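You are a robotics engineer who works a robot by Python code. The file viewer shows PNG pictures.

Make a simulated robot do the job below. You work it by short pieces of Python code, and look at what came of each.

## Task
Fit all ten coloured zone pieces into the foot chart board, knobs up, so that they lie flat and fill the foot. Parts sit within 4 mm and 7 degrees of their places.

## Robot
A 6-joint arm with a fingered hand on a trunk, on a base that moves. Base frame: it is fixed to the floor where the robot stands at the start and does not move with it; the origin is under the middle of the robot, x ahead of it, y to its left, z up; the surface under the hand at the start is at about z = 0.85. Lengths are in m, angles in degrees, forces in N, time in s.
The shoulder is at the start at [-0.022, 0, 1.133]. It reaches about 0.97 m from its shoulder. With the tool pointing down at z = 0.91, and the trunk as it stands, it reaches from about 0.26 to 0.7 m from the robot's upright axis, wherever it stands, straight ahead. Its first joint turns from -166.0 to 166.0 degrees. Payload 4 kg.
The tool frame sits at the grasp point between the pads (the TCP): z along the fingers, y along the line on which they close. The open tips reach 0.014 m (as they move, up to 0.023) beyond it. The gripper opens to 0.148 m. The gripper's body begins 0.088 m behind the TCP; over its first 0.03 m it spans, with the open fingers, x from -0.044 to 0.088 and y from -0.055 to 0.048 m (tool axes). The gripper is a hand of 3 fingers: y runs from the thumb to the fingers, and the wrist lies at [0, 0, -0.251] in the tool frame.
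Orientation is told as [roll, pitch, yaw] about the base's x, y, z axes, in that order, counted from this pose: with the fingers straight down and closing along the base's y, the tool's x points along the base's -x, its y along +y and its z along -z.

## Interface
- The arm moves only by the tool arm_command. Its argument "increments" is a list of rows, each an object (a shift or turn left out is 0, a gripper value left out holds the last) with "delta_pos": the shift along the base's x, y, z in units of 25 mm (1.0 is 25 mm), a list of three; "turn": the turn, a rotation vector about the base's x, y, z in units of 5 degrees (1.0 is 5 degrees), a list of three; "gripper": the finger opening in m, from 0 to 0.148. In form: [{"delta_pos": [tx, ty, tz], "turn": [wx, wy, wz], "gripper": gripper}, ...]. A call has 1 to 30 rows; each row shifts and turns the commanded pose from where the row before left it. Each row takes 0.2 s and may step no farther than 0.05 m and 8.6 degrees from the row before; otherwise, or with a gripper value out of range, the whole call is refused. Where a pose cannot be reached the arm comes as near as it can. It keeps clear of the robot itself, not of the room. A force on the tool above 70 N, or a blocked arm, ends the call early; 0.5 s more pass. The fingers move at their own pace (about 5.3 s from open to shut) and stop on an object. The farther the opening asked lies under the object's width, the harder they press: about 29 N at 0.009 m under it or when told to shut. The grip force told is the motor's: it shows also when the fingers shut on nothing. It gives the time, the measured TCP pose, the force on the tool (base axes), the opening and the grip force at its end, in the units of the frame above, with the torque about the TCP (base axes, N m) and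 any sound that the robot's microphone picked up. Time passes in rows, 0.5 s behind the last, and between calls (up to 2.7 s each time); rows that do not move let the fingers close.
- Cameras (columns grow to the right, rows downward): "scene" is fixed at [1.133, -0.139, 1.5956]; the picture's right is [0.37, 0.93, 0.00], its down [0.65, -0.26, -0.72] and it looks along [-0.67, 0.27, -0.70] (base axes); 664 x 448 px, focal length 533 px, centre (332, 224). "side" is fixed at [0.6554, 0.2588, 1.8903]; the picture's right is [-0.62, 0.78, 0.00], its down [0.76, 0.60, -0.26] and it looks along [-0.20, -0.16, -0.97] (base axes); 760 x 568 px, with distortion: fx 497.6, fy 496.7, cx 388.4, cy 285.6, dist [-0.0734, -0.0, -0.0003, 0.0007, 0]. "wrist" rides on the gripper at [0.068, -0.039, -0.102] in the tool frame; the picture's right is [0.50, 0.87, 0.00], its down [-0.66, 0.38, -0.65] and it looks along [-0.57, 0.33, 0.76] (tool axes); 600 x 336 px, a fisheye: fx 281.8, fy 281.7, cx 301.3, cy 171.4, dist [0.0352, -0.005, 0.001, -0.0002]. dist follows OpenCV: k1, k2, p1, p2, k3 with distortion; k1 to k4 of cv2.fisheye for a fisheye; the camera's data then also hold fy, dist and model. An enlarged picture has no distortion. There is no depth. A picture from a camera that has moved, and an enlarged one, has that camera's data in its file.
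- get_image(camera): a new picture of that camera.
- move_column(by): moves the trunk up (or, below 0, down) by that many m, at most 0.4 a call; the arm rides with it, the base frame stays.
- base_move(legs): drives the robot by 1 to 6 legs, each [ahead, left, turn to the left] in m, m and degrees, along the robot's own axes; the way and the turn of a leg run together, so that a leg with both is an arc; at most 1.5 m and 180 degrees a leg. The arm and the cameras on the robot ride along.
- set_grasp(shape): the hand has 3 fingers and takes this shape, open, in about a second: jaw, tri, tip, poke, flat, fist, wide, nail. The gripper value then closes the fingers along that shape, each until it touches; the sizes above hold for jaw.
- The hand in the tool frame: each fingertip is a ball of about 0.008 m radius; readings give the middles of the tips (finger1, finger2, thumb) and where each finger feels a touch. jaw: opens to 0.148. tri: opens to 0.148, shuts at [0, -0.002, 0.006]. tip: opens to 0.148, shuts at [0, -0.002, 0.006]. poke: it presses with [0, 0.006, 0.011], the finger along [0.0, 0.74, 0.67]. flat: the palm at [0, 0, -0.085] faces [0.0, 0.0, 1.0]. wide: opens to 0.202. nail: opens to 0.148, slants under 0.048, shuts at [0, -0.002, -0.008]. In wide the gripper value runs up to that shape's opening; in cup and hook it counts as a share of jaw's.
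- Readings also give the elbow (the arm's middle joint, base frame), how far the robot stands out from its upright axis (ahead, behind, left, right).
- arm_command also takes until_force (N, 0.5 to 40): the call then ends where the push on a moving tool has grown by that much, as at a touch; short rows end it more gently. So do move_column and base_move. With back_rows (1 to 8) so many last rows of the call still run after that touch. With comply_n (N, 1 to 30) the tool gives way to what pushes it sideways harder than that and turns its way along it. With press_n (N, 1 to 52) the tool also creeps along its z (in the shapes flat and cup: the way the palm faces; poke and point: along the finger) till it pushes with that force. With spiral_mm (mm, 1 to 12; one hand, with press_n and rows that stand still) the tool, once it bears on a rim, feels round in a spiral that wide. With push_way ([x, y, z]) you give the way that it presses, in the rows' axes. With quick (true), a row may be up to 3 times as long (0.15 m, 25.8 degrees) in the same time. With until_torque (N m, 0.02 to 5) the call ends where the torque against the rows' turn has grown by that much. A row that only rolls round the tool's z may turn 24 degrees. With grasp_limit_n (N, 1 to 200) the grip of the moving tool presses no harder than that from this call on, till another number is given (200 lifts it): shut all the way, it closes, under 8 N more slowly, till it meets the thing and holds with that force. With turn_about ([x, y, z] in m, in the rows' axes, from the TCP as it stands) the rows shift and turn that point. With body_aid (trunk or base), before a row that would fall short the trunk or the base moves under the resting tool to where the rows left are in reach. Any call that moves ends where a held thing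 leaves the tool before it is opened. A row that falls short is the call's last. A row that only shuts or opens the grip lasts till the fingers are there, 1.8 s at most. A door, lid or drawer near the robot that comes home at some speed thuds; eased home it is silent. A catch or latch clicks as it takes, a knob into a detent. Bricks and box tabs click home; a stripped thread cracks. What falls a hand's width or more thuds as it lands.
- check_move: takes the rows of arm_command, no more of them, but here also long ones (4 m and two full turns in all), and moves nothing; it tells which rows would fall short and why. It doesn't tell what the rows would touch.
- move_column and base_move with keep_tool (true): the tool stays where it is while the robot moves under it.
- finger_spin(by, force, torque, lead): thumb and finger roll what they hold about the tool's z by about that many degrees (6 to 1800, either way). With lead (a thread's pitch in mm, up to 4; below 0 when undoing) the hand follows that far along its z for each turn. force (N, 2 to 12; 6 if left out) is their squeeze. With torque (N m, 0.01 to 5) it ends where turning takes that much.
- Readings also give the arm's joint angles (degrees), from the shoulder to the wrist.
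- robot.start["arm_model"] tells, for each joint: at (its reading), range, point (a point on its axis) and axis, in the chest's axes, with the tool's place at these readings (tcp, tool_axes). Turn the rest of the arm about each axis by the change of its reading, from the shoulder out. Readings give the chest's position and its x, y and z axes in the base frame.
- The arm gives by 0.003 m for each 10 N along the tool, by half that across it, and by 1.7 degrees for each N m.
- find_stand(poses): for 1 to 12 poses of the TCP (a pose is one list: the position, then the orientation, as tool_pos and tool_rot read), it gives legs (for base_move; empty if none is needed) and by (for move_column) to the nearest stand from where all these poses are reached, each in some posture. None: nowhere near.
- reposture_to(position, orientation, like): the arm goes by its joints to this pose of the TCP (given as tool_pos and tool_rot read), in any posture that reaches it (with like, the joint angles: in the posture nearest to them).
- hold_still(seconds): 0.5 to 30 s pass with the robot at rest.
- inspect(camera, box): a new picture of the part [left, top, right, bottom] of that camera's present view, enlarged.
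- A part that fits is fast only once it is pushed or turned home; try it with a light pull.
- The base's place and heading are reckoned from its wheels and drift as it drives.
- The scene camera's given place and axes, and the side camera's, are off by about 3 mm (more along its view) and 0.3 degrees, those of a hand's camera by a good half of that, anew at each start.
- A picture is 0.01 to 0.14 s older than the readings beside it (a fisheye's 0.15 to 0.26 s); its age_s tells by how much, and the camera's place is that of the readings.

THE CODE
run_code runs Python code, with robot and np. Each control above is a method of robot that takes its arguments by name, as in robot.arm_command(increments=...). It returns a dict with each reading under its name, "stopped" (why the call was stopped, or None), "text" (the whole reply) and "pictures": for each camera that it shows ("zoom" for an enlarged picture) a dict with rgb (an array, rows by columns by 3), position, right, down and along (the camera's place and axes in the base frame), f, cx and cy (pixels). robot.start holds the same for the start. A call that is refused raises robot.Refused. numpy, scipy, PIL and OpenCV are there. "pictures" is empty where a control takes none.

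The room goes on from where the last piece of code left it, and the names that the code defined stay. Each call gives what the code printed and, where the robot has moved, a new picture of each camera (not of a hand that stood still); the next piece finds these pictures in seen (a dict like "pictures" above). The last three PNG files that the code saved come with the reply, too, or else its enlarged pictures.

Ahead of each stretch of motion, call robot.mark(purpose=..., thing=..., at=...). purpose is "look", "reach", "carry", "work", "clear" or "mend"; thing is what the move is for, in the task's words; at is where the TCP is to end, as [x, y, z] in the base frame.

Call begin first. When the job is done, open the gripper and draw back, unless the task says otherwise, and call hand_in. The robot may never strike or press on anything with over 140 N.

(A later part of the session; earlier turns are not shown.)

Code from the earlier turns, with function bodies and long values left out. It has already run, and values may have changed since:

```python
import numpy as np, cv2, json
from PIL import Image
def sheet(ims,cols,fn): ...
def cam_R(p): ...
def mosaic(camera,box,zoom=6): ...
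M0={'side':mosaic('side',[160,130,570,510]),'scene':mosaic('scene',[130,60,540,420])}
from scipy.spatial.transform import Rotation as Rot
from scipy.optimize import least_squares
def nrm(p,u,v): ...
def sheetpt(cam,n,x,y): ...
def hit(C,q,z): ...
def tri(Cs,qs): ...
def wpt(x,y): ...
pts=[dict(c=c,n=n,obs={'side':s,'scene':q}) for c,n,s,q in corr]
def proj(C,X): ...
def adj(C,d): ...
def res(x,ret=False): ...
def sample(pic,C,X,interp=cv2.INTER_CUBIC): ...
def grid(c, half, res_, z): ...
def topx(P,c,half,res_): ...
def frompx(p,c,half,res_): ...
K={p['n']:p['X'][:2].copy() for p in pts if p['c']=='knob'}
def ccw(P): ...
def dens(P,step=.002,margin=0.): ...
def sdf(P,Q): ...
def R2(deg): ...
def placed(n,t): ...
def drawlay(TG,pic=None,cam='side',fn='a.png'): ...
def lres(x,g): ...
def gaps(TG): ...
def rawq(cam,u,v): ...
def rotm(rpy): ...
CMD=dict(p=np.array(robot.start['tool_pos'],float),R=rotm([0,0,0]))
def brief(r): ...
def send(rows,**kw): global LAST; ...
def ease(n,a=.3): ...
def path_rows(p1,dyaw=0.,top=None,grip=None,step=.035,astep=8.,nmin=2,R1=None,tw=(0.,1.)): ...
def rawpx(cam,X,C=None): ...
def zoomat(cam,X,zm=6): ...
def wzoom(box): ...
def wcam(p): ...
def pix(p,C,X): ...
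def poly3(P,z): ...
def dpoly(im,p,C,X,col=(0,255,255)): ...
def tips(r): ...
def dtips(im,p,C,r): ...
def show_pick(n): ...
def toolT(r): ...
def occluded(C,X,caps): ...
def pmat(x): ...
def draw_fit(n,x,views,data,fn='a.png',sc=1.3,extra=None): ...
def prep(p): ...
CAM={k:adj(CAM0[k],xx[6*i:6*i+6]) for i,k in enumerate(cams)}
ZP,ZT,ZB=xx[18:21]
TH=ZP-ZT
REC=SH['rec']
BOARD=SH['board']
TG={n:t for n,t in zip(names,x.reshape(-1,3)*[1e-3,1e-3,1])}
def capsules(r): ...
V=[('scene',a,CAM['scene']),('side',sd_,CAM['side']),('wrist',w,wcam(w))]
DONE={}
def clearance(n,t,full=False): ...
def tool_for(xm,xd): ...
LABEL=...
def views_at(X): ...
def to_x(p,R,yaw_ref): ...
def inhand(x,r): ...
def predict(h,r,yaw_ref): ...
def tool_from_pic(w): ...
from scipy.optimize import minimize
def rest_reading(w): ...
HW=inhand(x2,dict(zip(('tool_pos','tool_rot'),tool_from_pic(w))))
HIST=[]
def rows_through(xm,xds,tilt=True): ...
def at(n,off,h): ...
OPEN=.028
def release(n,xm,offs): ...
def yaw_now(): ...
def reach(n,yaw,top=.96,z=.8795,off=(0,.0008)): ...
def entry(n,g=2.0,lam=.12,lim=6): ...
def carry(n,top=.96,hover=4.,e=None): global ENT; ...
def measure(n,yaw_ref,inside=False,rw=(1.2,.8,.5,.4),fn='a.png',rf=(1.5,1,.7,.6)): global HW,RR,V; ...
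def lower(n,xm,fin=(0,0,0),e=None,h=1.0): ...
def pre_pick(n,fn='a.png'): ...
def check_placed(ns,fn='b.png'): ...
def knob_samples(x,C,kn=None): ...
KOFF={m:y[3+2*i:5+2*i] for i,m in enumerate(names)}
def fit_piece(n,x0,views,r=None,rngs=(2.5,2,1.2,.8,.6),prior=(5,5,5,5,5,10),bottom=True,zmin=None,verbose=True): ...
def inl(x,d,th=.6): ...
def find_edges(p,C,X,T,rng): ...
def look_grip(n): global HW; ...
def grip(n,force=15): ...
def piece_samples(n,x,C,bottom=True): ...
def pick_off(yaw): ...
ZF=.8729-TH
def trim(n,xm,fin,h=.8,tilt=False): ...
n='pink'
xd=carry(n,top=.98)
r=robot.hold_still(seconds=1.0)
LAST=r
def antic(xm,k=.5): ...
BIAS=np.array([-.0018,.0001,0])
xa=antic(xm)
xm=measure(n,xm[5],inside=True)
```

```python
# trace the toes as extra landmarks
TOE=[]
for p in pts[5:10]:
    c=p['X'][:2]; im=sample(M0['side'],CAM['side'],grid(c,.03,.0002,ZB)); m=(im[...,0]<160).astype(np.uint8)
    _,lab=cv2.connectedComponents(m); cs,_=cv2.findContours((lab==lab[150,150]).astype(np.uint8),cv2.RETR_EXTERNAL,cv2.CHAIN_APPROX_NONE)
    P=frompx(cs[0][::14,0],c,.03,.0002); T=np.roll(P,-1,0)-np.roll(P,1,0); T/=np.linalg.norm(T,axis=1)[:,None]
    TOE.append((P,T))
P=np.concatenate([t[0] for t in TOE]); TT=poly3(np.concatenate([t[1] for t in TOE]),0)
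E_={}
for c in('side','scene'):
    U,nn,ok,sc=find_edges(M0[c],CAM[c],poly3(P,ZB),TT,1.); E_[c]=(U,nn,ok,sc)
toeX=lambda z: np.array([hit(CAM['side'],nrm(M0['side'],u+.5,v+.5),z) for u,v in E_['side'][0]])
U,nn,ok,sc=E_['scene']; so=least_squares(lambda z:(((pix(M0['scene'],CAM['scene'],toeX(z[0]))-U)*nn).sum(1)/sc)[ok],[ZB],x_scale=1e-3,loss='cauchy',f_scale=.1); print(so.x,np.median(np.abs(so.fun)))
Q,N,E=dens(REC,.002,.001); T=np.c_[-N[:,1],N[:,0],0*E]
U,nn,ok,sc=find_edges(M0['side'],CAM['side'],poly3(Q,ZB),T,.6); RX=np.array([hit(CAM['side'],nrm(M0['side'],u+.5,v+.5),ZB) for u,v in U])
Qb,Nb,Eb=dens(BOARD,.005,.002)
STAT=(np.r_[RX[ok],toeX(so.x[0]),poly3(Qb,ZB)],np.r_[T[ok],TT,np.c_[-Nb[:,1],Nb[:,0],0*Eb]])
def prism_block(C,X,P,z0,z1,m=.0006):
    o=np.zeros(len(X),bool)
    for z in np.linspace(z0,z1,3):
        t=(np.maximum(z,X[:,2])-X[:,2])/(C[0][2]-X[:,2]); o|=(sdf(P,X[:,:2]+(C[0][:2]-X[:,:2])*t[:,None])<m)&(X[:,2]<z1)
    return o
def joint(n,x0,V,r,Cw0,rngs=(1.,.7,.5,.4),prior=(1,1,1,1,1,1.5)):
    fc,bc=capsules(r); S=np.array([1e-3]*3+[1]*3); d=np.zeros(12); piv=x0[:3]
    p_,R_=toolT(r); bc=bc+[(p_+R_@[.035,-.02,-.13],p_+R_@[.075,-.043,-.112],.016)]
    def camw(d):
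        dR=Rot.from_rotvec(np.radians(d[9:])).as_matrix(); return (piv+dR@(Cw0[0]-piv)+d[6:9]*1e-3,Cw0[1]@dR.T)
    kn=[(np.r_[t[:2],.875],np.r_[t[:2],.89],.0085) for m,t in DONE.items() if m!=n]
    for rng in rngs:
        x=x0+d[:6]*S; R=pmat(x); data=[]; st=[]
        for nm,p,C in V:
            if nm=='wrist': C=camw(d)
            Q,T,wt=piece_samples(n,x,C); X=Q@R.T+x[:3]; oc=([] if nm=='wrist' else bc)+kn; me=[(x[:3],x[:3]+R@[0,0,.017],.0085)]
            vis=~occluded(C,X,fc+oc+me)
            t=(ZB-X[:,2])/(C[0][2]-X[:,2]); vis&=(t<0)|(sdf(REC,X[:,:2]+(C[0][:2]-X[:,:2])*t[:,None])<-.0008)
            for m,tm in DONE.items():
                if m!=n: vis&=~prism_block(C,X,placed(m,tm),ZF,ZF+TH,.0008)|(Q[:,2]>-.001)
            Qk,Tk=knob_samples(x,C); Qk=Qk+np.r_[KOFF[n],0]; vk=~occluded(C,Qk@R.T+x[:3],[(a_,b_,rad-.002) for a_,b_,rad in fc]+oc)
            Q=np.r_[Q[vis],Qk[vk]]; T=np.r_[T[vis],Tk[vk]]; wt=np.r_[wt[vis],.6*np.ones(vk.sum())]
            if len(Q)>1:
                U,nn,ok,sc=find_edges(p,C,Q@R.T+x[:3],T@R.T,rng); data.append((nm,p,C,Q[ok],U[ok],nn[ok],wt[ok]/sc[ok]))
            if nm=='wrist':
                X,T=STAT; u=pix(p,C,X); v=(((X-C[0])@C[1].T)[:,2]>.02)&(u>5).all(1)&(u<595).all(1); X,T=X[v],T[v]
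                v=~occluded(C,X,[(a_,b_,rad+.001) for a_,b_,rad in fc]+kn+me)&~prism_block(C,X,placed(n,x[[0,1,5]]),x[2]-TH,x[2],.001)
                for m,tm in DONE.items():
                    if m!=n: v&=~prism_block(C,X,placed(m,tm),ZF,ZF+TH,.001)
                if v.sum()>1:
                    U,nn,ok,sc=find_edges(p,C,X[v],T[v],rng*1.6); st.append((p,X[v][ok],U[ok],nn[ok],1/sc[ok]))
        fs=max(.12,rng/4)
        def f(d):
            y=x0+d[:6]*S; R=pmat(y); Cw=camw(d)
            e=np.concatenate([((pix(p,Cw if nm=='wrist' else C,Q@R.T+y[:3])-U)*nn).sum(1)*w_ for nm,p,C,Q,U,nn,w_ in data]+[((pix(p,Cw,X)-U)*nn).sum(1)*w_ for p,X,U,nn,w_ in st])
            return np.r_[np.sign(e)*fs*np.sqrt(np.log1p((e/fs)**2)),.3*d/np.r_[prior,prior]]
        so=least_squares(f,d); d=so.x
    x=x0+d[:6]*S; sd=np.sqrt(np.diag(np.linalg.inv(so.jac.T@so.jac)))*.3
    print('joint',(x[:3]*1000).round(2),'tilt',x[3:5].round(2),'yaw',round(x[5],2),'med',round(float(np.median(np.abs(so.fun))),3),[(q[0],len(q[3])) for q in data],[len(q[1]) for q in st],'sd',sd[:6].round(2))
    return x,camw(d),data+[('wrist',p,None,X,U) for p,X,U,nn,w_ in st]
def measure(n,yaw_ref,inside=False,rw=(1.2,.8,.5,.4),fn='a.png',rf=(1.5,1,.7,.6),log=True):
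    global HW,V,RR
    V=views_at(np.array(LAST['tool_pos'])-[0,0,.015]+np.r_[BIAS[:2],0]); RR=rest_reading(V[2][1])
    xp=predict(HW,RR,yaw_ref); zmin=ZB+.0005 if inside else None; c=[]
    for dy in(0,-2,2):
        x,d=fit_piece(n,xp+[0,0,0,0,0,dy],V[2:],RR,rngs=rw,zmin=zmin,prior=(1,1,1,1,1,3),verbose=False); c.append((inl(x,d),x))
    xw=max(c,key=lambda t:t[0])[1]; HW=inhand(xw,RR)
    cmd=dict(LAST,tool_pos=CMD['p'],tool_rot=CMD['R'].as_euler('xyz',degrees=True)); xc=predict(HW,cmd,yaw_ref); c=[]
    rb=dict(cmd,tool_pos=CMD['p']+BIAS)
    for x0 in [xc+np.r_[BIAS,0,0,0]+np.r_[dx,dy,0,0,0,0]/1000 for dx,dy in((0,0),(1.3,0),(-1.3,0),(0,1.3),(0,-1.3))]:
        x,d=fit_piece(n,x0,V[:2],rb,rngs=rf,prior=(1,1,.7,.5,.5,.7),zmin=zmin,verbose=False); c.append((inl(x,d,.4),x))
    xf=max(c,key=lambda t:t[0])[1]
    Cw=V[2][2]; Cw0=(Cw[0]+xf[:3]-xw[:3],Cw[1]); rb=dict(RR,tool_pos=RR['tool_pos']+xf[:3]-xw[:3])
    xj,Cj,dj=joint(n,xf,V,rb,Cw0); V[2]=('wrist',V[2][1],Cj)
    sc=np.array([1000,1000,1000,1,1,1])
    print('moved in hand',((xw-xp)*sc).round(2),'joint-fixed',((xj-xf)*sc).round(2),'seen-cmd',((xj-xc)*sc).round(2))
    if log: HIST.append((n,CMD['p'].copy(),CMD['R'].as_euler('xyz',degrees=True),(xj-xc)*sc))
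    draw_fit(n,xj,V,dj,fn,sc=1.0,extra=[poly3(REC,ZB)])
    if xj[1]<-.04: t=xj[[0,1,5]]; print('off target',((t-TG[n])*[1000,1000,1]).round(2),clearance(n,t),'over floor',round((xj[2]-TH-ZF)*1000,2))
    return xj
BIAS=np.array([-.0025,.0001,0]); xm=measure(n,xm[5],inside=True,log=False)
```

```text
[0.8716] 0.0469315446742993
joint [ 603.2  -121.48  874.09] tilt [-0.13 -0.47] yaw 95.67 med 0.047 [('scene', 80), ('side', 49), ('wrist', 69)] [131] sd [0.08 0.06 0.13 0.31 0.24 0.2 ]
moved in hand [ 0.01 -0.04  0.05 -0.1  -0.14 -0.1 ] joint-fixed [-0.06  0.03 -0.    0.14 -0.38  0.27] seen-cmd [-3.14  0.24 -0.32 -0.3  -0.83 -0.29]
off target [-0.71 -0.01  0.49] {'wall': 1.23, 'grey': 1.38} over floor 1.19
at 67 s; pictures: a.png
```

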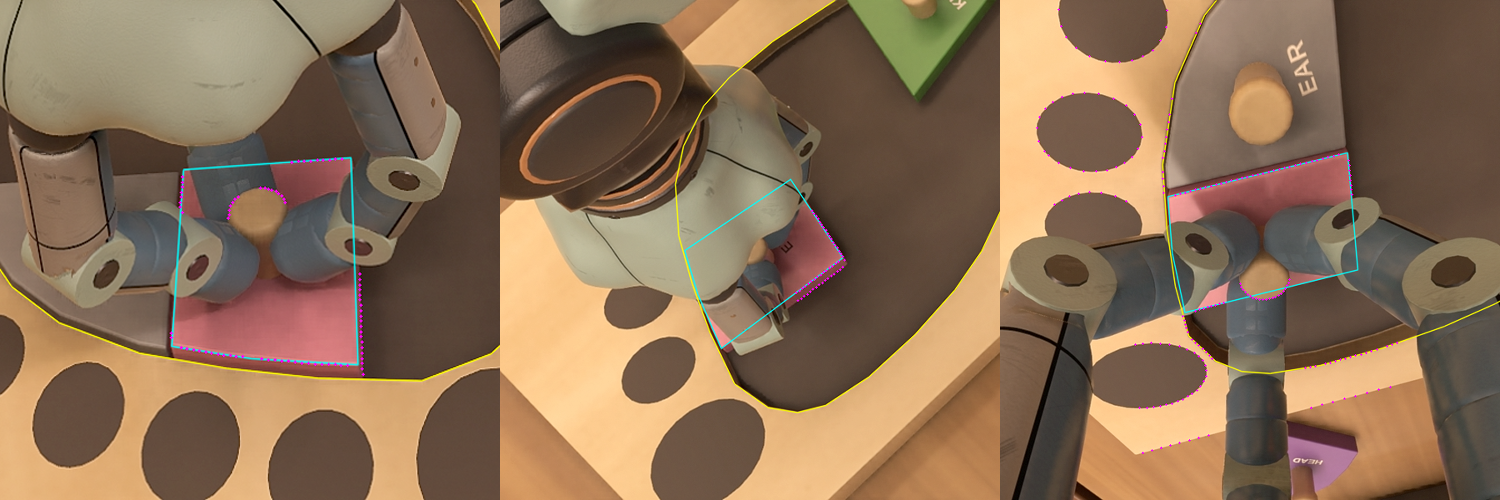

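```python
xm=trim(n,xm,(.4,-.4,0.1),h=.7)
```

```text
{'t': 67.1, 'stopped': None, 'tool_pos': [0.6063, -0.1233, 0.8891], 'tool_rot': [1.0, 1.0, 30.3], 'wrist_force': [-0.9, 0.7, -0.9], 'moment': [0.03, 0.04, -0.01], 'gripper_width': 0.0076, 'grasp_force': 15.1} cmd [ 0.6079 -0.1232  0.8905] [ 1.11  1.02 30.3 ]
joint [ 604.23 -121.82  874.08] tilt [ 0.31 -0.33] yaw 95.19 med 0.047 [('scene', 84), ('side', 49), ('wrist', 70)] [128] sd [0.08 0.06 0.12 0.28 0.22 0.19]
moved in hand [-0.03 -0.03  0.06 -0.01  0.02 -0.04] joint-fixed [ 0.44  0.02  0.5   0.31 -0.64  0.3 ] seen-cmd [-3.18  0.34  0.1   0.14 -0.71 -0.34]
off target [ 0.33 -0.35  0.01] {'wall': 0.12, 'grey': 1.41} over floor 1.18
at 67 s; pictures: scene, wrist, side, a.png
```

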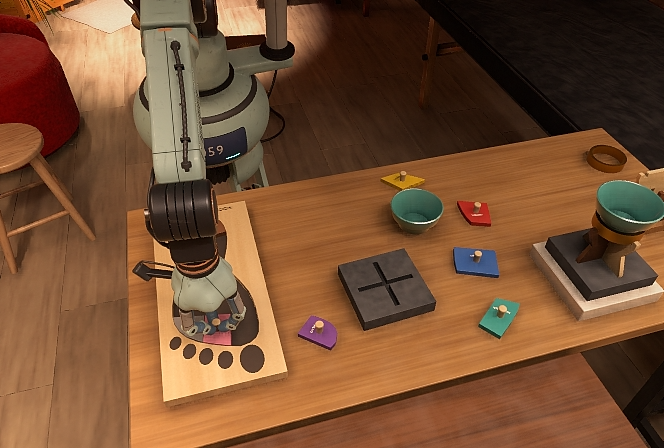

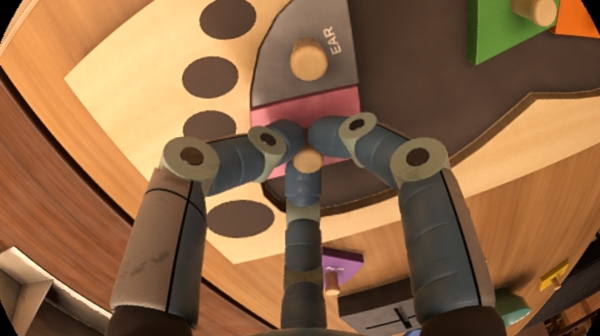

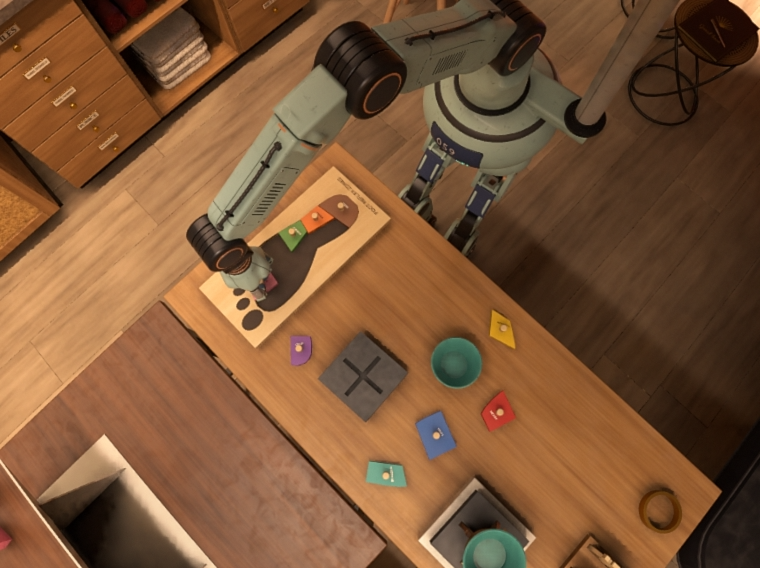

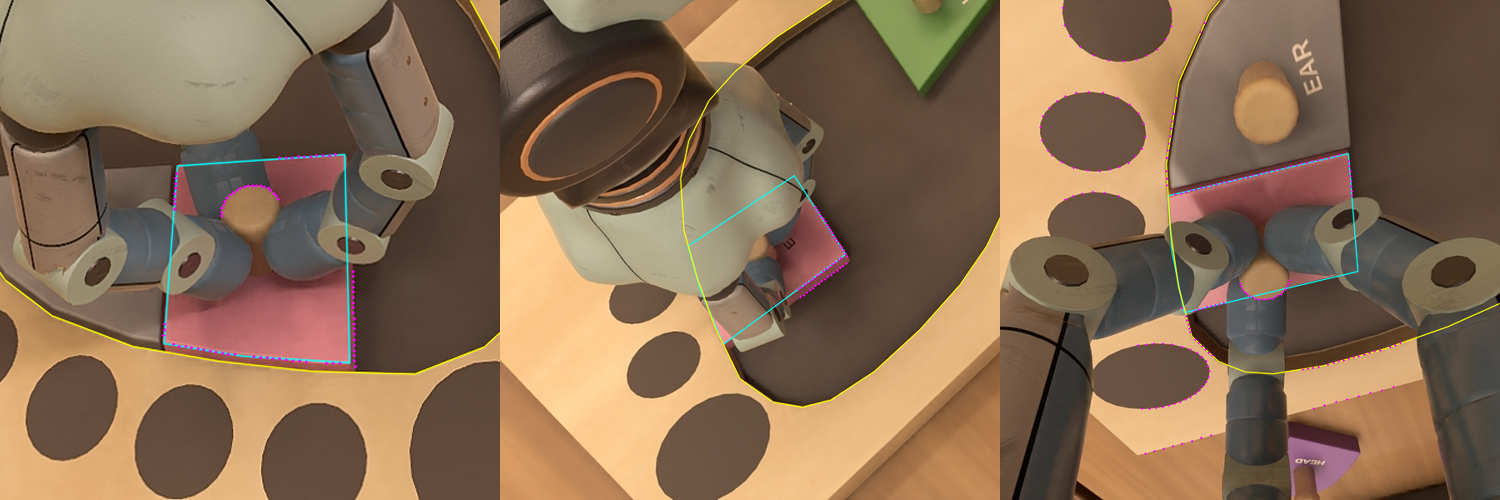

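```python
release('pink',xm,[])
reach('purple',-37,top=.945,z=.880,off=np.array(pick_off(-37))+[.0012,.0005])
check_placed(['grey','pink']); H0=pre_pick('purple')
if np.linalg.norm(H0[0][:2])<.0025: xg=grip('purple')
```

```text
{'t': 68.9, 'stopped': None, 'tool_pos': [0.6055, -0.1237, 0.916], 'tool_rot': [1.0, 1.0, 30.3], 'wrist_force': [0.4, -0.3, -0.1], 'moment': [0.01, 0.0, 0.04], 'gripper_width': 0.0298, 'grasp_force': 0.0} cmd [ 0.6079 -0.1232  0.918 ] [ 1.11  1.02 30.3 ]
{'t': 72.4, 'stopped': None, 'tool_pos': [0.659, 0.0324, 0.8794], 'tool_rot': [-0.3, 0.0, -36.8], 'wrist_force': [0.1, -0.6, 0.0], 'moment': [0.01, 0.04, 0.04], 'gripper_width': 0.0298, 'grasp_force': 0.0} cmd [0.6611 0.033  0.88  ] [  0.   0. -37.]
grey pose [ 583.03 -160.1   873.17] tilt [-0.08  0.11] yaw -35.25 med 0.065 n [('scene', 96), ('side', 90)] sd [0.09 0.07 0.13 0.25 0.21 0.16]
   off [-0.68 -0.54  0.14] {'wall': 0.49} top over board 2.12
pink pose [ 604.31 -121.81  872.93] tilt [0.74 0.06] yaw 94.72 med 0.041 n [('scene', 103), ('side', 63)] sd [0.1  0.05 0.14 0.22 0.18 0.16]
   off [ 0.39 -0.27 -0.33] {'wall': 0.08, 'grey': 1.5} top over board 1.88
inl 106.60000000000002 [ 0.6604  0.0328  0.8597  0.0031  0.0099 -0.0905] knob foot in tool frame [-0.45  0.73 20.92]
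{'t': 74.0, 'stopped': None, 'tool_pos': [0.6589, 0.0324, 0.8793], 'tool_rot': [-0.3, 0.0, -36.8], 'wrist_force': [0.6, -0.1, 0.0], 'moment': [-0.02, -0.01, 0.0], 'gripper_width': 0.0085, 'grasp_force': 14.5} cmd [0.6611 0.033  0.88  ] [  0.   0. -37.]
[[0.0098, 0.005, 0.0048], [-0.0108, 0.0045, 0.0061], [-0.0002, -0.0084, 0.0052]]
purple pose [659.14  32.84 863.96] tilt [-0.66  2.51] yaw -5.39 med 0.017 n [('wrist', 111)] sd [0.14 0.09 0.23 0.46 0.33 0.33]
inliers 101.60000000000002 in hand [ 0.52  0.04 16.64]
at 74 s; pictures: scene, wrist, side, a.png, b.png
```

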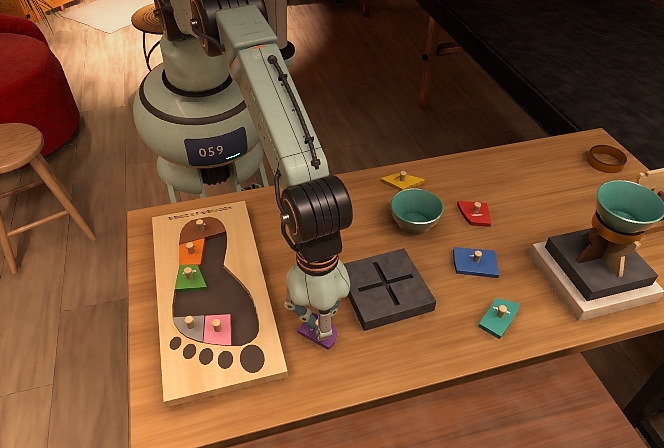

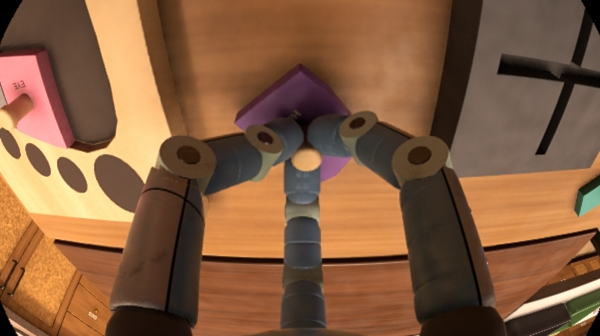

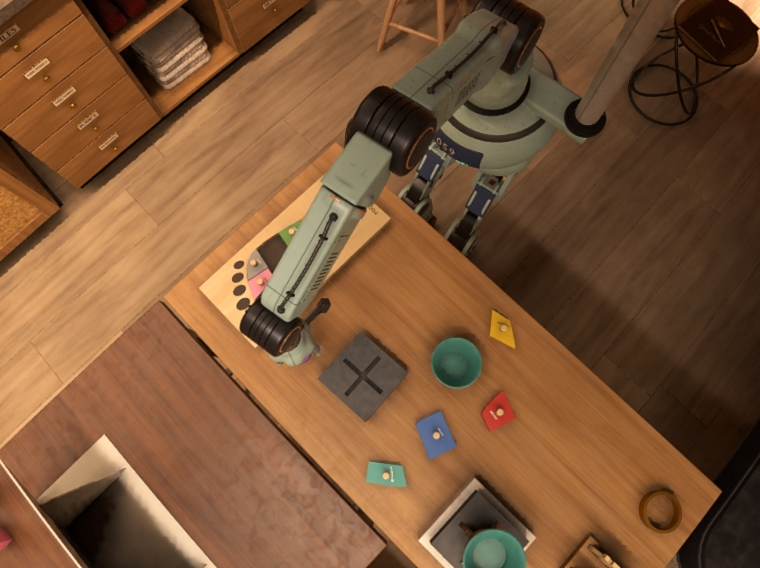

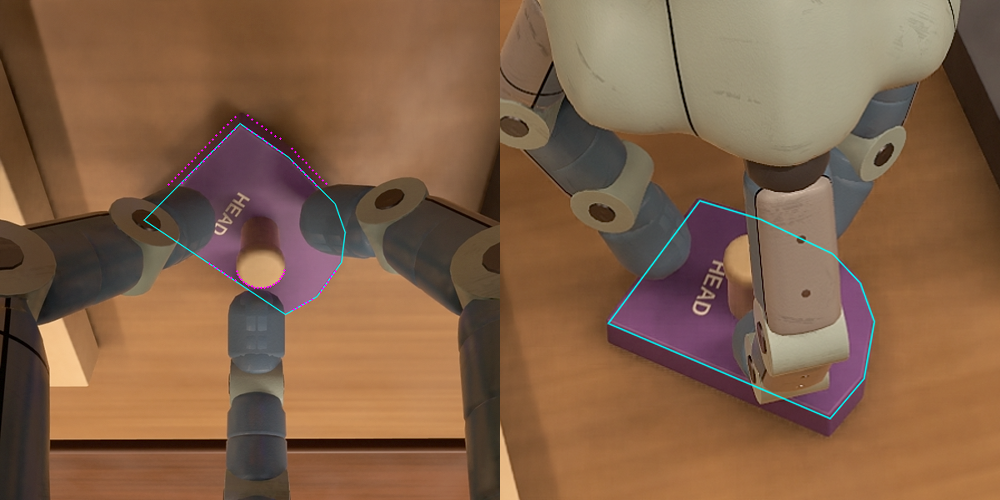

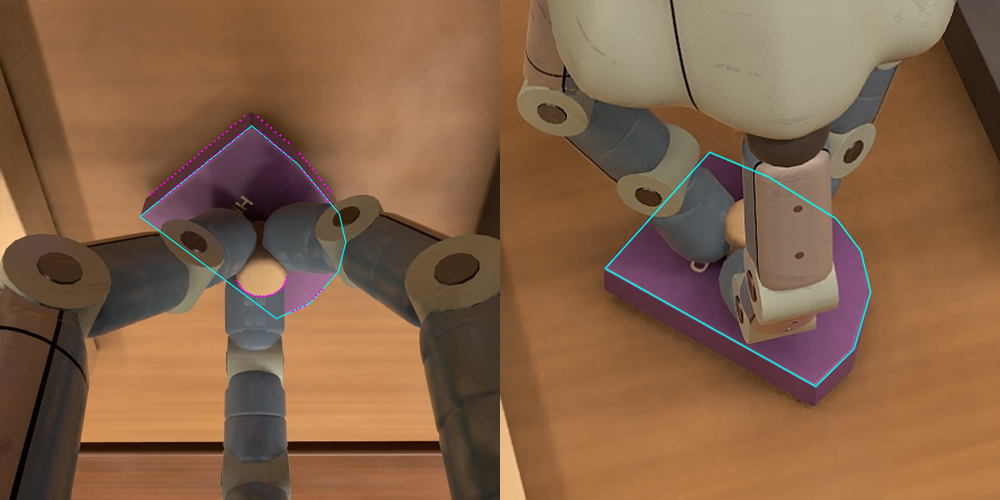

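```python
n='purple'; BIAS=np.array([-.0014,-.0014,0])
xd=carry(n,top=.94,e=entry(n,g=1.8,lam=.05)); xm=measure(n,xd[5])
```

```text
entry [-0.1139 -0.1546 -0.2891] {'wall': 1.11, 'pink': 1.11}
{'t': 76.6, 'stopped': None, 'tool_pos': [0.6144, -0.0809, 0.9031], 'tool_rot': [1.9, -1.7, -86.6], 'wrist_force': [-0.5, 0.2, -0.4], 'moment': [0.03, 0.01, 0.01], 'gripper_width': 0.0086, 'grasp_force': 14.8} cmd [ 0.6169 -0.0804  0.9034] [  2.13  -1.64 -86.93]
joint [616.2  -82.18 888.33] tilt [-0.4   0.22] yaw -54.51 med 0.054 [('scene', 105), ('side', 47), ('wrist', 109)] [134] sd [0.1  0.06 0.15 0.34 0.24 0.19]
moved in hand [ 0.21  0.1   0.09 -0.18  0.03  0.73] joint-fixed [ 0.33 -0.15  0.53 -0.11  0.19 -0.18] seen-cmd [-1.57 -1.98  1.44 -0.23  0.18  0.08]
off target [-0.08 -0.63  0.52] {'wall': 0.69, 'pink': 0.24} over floor 15.43
at 77 s; pictures: scene, wrist, side, a.png
```

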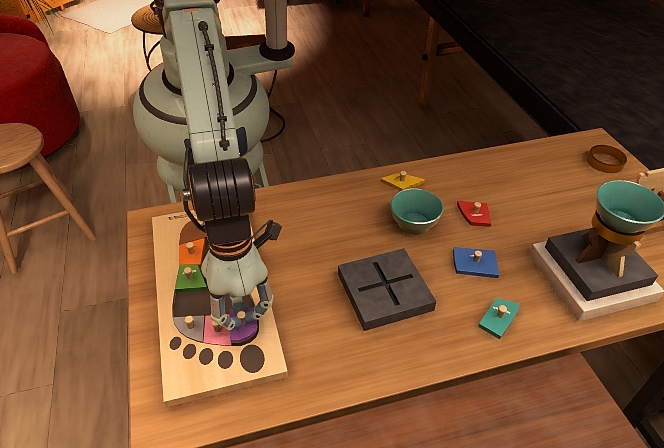

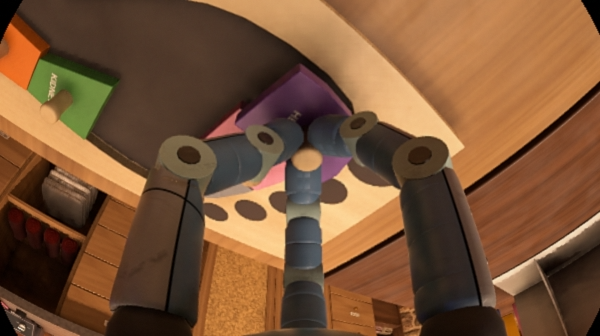

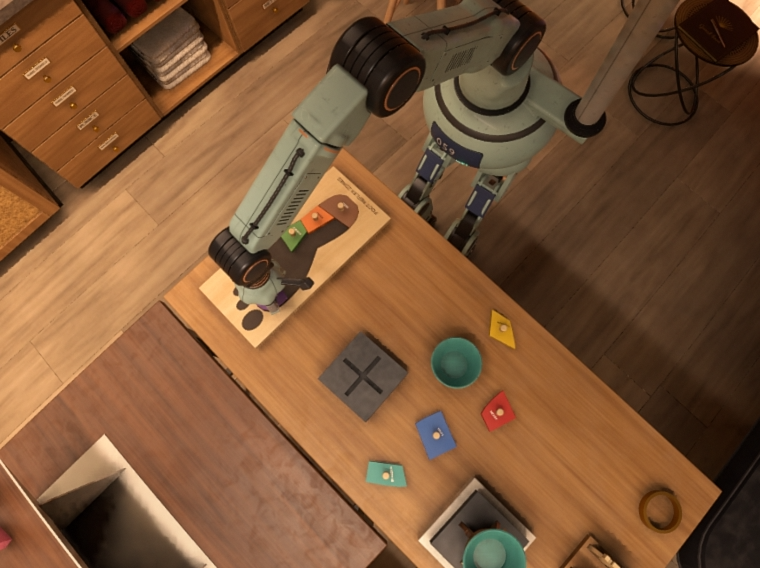

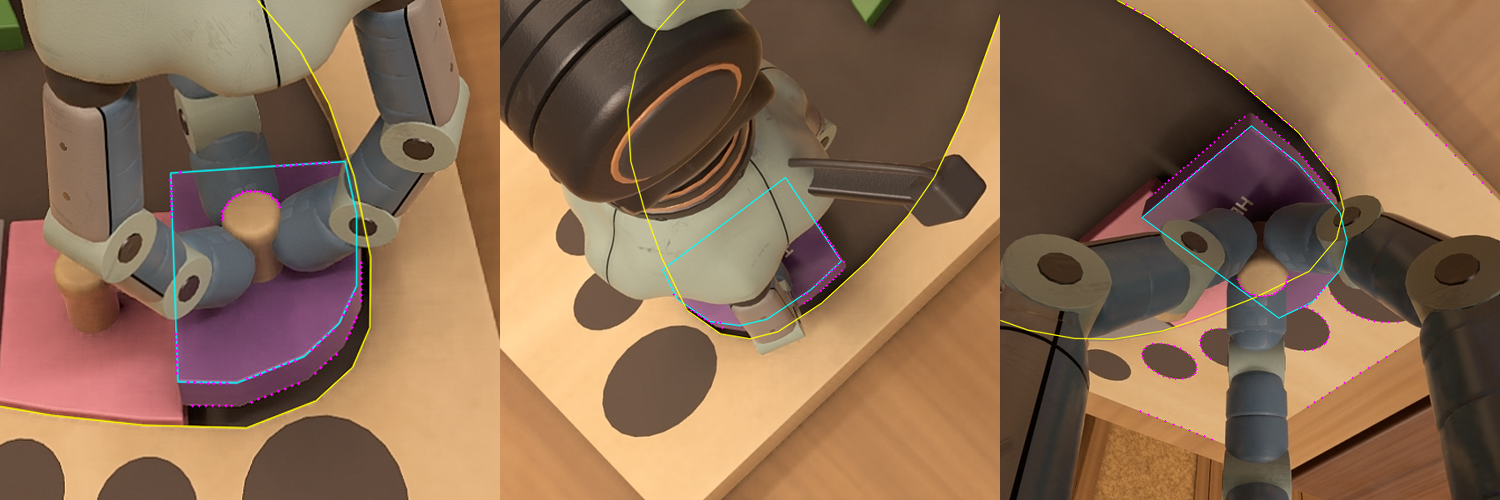

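```python
def best_at(n,axis,val,st=(0,0)):
    mk=lambda d:(np.r_[val,d] if axis==0 else np.r_[d[0],val,d[1]])
    so=minimize(lambda d:-clearance(n,TG[n]+mk(d)*[1e-3,1e-3,1],True).min()+.05*abs(d[1]),st,method='Nelder-Mead',options=dict(initial_simplex=np.array([[0,0],[.5,0],[0,.5]])+st))
    e=mk(so.x); print(e,clearance(n,TG[n]+e*[1e-3,1e-3,1])); return e
e=best_at(n,0,-1.5); best_at(n,0,-4)
xa=xm+np.r_[.0001,.0003,-.0007,0,0,0]
lower(n,xa,fin=(.4,0,0),e=e); xm=measure(n,xm[5],inside=True)
```

```text
[-1.5     0.1633 -0.1406] {'wall': 1.03, 'pink': 1.03}
[-4.      0.609  -0.1407] {'wall': 0.89, 'pink': 0.89}
{'t': 78.1, 'stopped': None, 'tool_pos': [0.6152, -0.081, 0.8891], 'tool_rot': [2.2, -1.3, -87.2], 'wrist_force': [-0.1, -0.4, 0.2], 'moment': [-0.01, -0.02, -0.02], 'gripper_width': 0.0091, 'grasp_force': 15.1} cmd [ 0.6172 -0.0802  0.8897] [  2.37  -1.25 -87.46]
joint [616.63 -82.47 874.44] tilt [-1.65  0.54] yaw -56.87 med 0.046 [('scene', 76), ('side', 32), ('wrist', 87)] [132] sd [0.09 0.08 0.15 0.39 0.28 0.22]
moved in hand [ 0.19 -0.26  0.16 -0.5   0.56 -1.24] joint-fixed [ 0.45 -0.13  0.73 -0.76  0.26 -0.34] seen-cmd [-1.72 -2.33  1.11 -1.37  0.16 -0.51]
off target [ 0.36 -0.92 -1.84] {'wall': 0.44, 'pink': -0.31} over floor 1.54
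at 78 s; pictures: scene, wrist, side, a.png
```

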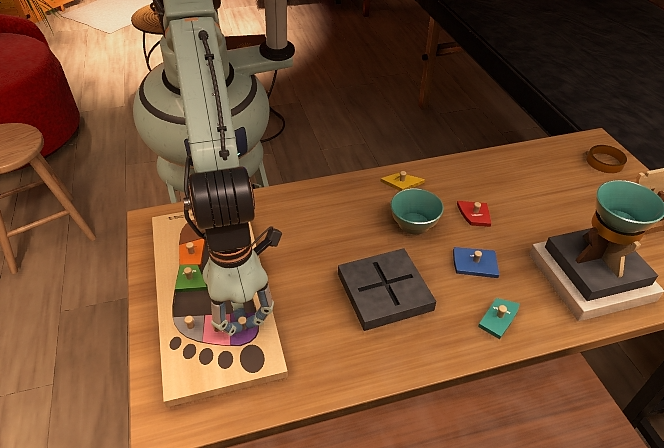

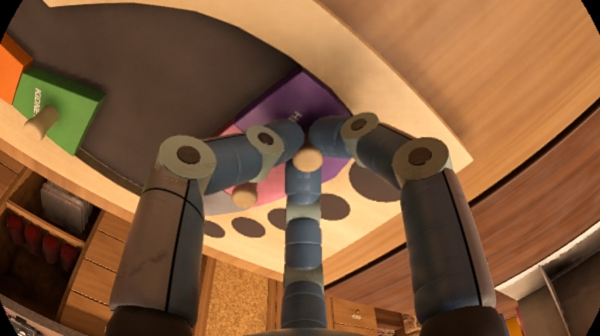

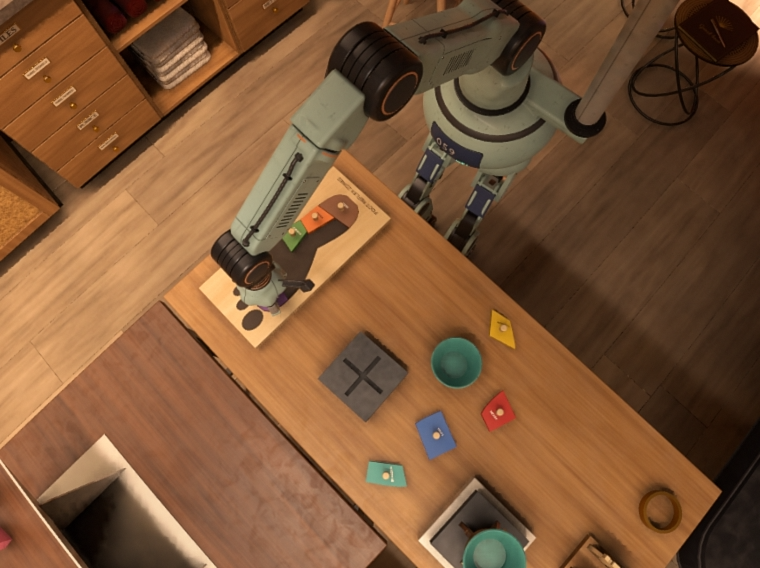

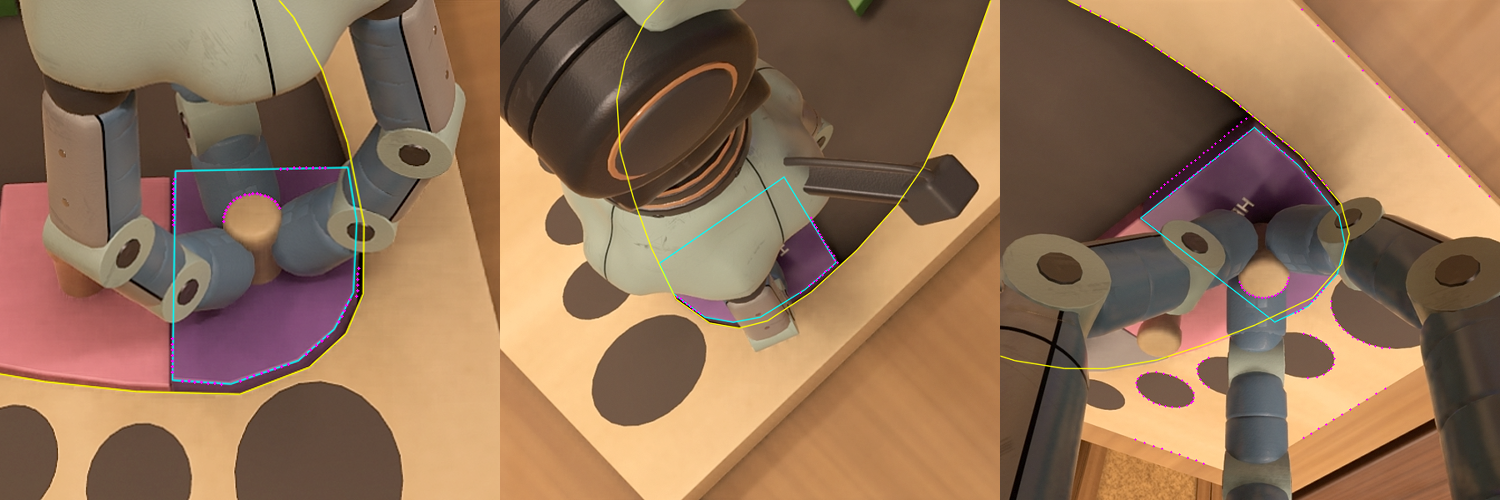

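```python
xm=trim(n,xm,(.4,-.05,0),h=.8,tilt=True)
# trunk front, for the later base shift
print(tri([CAM['side'],CAM['scene']],[nrm(M0['side'],1840.5,202.5),rawq('scene',226,159)]),tri([CAM['side'],CAM['scene']],[nrm(M0['side'],1922.5,237.5),rawq('scene',240,156)]))
print([hit(CAM['side'],rawq('side',*q),ZT) for q in[(336,143),(720,492)]])
```

```text
{'t': 78.8, 'stopped': None, 'tool_pos': [0.6148, -0.0803, 0.8878], 'tool_rot': [3.1, 0.4, -85.6], 'wrist_force': [0.4, -0.1, -0.5], 'moment': [0.01, 0.0, -0.02], 'gripper_width': 0.009, 'grasp_force': 15.3} cmd [ 0.6171 -0.0797  0.889 ] [  2.98   0.37 -85.63]
joint [616.86 -81.86 873.34] tilt [-0.01  0.49] yaw -54.86 med 0.047 [('scene', 64), ('side', 31), ('wrist', 89)] [130] sd [0.1  0.07 0.15 0.41 0.29 0.19]
moved in hand [ 0.02 -0.04  0.09 -0.53  0.33 -0.02] joint-fixed [-0.26 -0.06 -0.3  -0.28  0.24 -0.14] seen-cmd [-1.5  -2.64  0.57 -0.86  0.27 -0.32]
off target [ 0.58 -0.31  0.17] {'wall': 0.3, 'pink': 0.89} over floor 0.44
(array([0.0748, 0.0137, 0.8018]), np.float64(0.0008898578825298027)) (array([0.0641, 0.0489, 0.7945]), np.float64(0.0026300304968341743))
[array([ 0.24  , -0.2231,  0.8513]), array([0.3603, 0.8902, 0.8513])]
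at 79 s; pictures: scene, wrist, side, a.png
```

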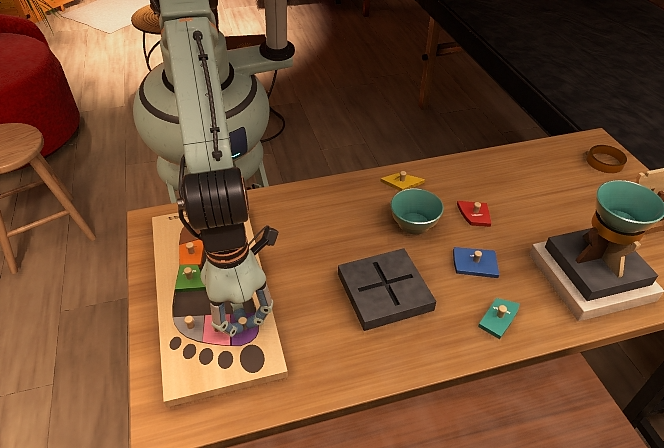

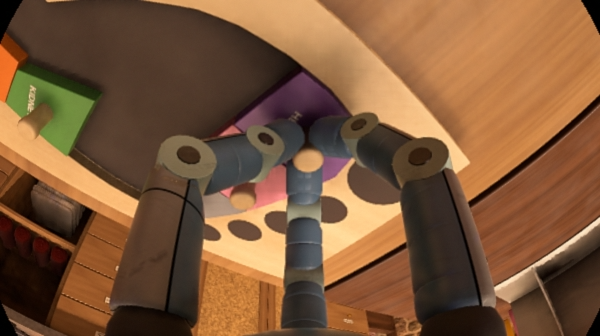

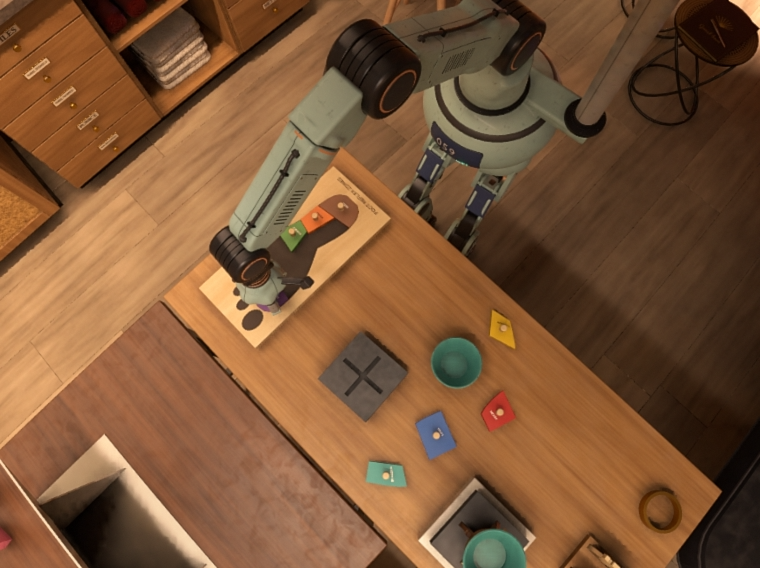

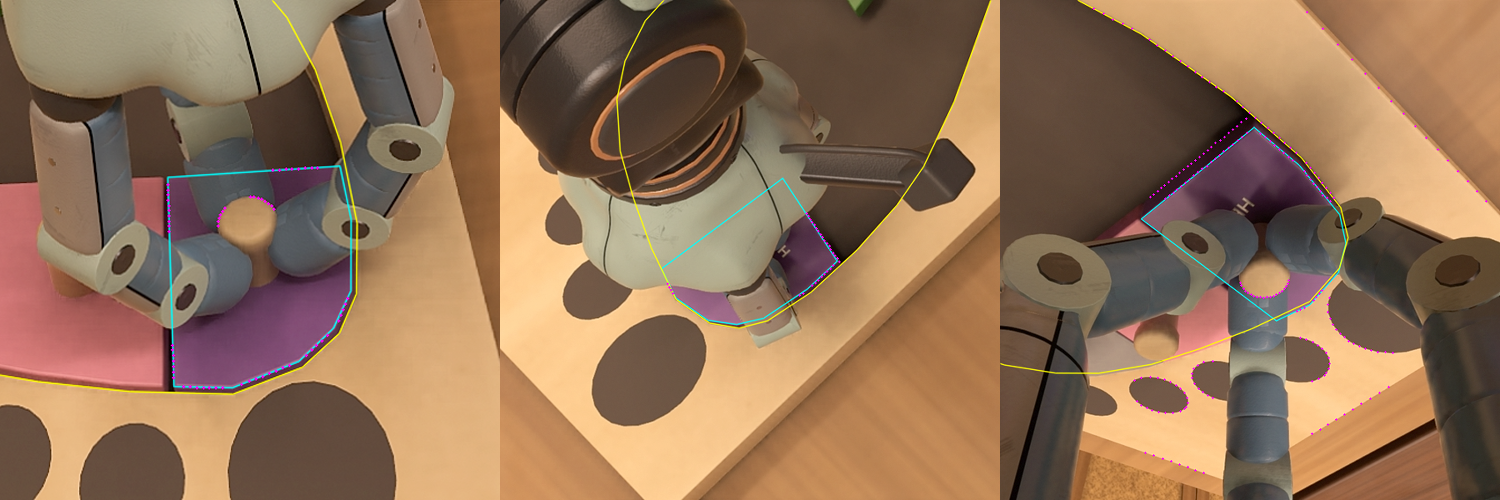

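```python
robot.mark(purpose='clear',thing=LABEL[n],at=[.617,-.08,.96])
send([dict(gripper=OPEN),dict(delta_pos=[0,0,.3]),dict(delta_pos=[0,0,.9]),dict(delta_pos=[0,0,1.1]),dict(delta_pos=[0,0,.55])])
robot.mark(purpose='reach',thing=LABEL['teal'],at=[*K['teal'].tolist(),.88])
r=robot.base_move(legs=[[.11,.17,0]]); print(r['text']); LAST=r
CMD['p']=np.array(r['tool_pos'],float); CMD['R']=rotm(r['tool_rot'])
check_placed(['grey','pink','purple'])
```

```text
{'t': 81.0, 'stopped': None, 'tool_pos': [0.6156, -0.0795, 0.959], 'tool_rot': [3.0, 0.3, -85.6], 'wrist_force': [0.6, -0.1, 1.1], 'moment': [-0.03, -0.01, -0.01], 'gripper_width': 0.0287, 'grasp_force': 0.0} cmd [ 0.6171 -0.0797  0.9603] [  2.98   0.37 -85.63]
t: 83.2
tool_pos: [0.7252, 0.0888, 0.9601]
tool_rot: [2.9, 0.4, -85.4]
wrist_force: [-0.1, -0.6, -1.0]
moment: [-0.02, -0.02, -0.02]
gripper_width: 0.0287
grasp_force: 0.1
shape: jaw
fingertips: [[0.0199, 0.0118, 0.0056], [-0.0192, 0.0111, 0.0058], [-0.0008, -0.0223, 0.006]]
joint angles: [7.7, 42.7, 0.0, 69.7, 2.3, 57.7, -13.2]
elbow: [0.3968, 0.1318, 1.3455]
trunk travel left (down, up): [-0.282, 0.035]
robot x, y, heading: [0.1077, 0.165, 0.2]
stands out: [0.659, 0.273, 0.332, 0.26]
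chest position: [0.0586, 0.1654, 1.1377]
chest axes: [[0.9923, 0.0058, -0.1236], [-0.0058, 1.0, 0.0005], [0.1236, 0.0003, 0.9923]]
grey pose [ 582.98 -160.25  873.22] tilt [-0.19  0.13] yaw -35.44 med 0.074 n [('scene', 97), ('side', 90)] sd [0.09 0.07 0.13 0.24 0.21 0.15]
   off [-0.78 -0.69 -0.13] {'wall': 0.47, 'pink': 1.83} top over board 2.17
pink pose [ 603.56 -122.32  872.95] tilt [0.26 0.28] yaw 93.8 med 0.047 n [('scene', 103), ('side', 116)] sd [0.08 0.04 0.12 0.23 0.18 0.13]
   off [-0.41 -0.85 -1.3 ] {'wall': 0.34, 'grey': 0.69} top over board 1.9
purple pose [616.76 -81.68 873.15] tilt [-0.   0.2] yaw -55.03 med 0.046 n [('scene', 116), ('side', 65)] sd [0.1  0.04 0.16 0.21 0.2  0.14]
   off [ 0.36 -0.16  0.03] {'wall': 0.6, 'pink': 1.34} top over board 2.1
at 83 s; pictures: scene, wrist, side, b.png
```

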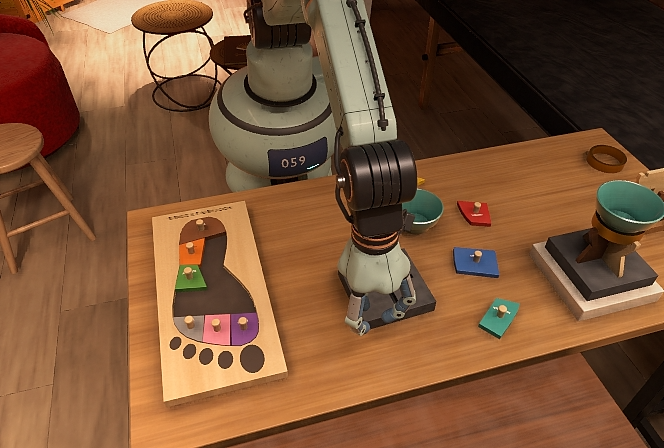

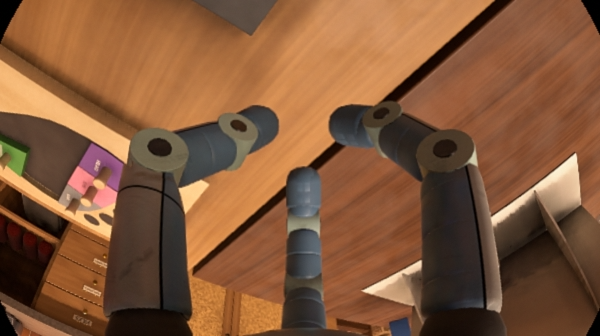

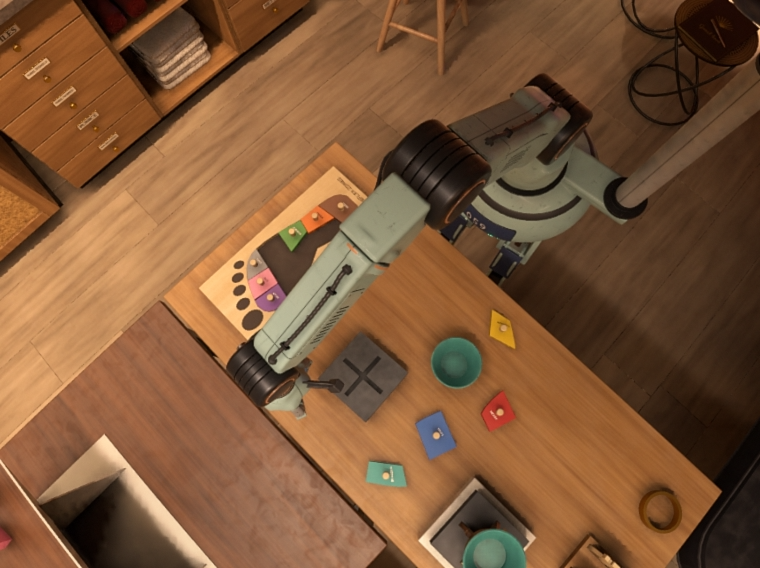

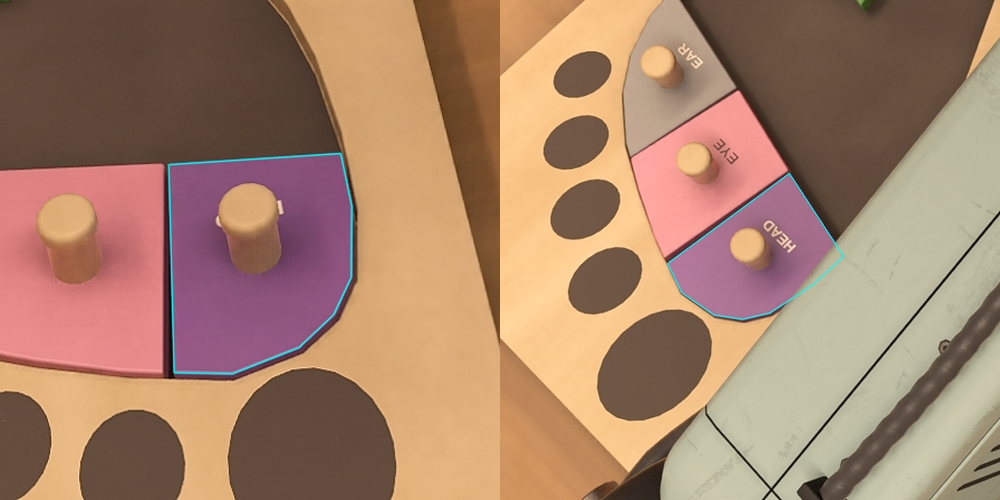

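```python
a=zoomat('scene',np.array(LAST['tool_pos'])); im=a['rgb'].copy(); dtips(im,a,CAM['scene'],LAST)
Image.fromarray(cv2.resize(im,None,fx=1.5,fy=1.5,interpolation=cv2.INTER_CUBIC)).save('a.png')
w=wzoom([30,100,170,240]); C=wcam(w); im=w['rgb'].copy()
for m in DONE: dpoly(im,w,C,poly3(placed(m,DONE[m]),ZF+TH)) if m in('purple','pink','grey') else None
Image.fromarray(cv2.resize(im,None,fx=1.5,fy=1.5,interpolation=cv2.INTER_CUBIC)).save('b.png'); print(w['f'],tool_from_pic(w))
```

```text
663.5 (array([0.7261, 0.0893, 0.9604]), array([  3.136 ,   0.4141, -85.2757]))
at 83 s; pictures: a.png, b.png
```

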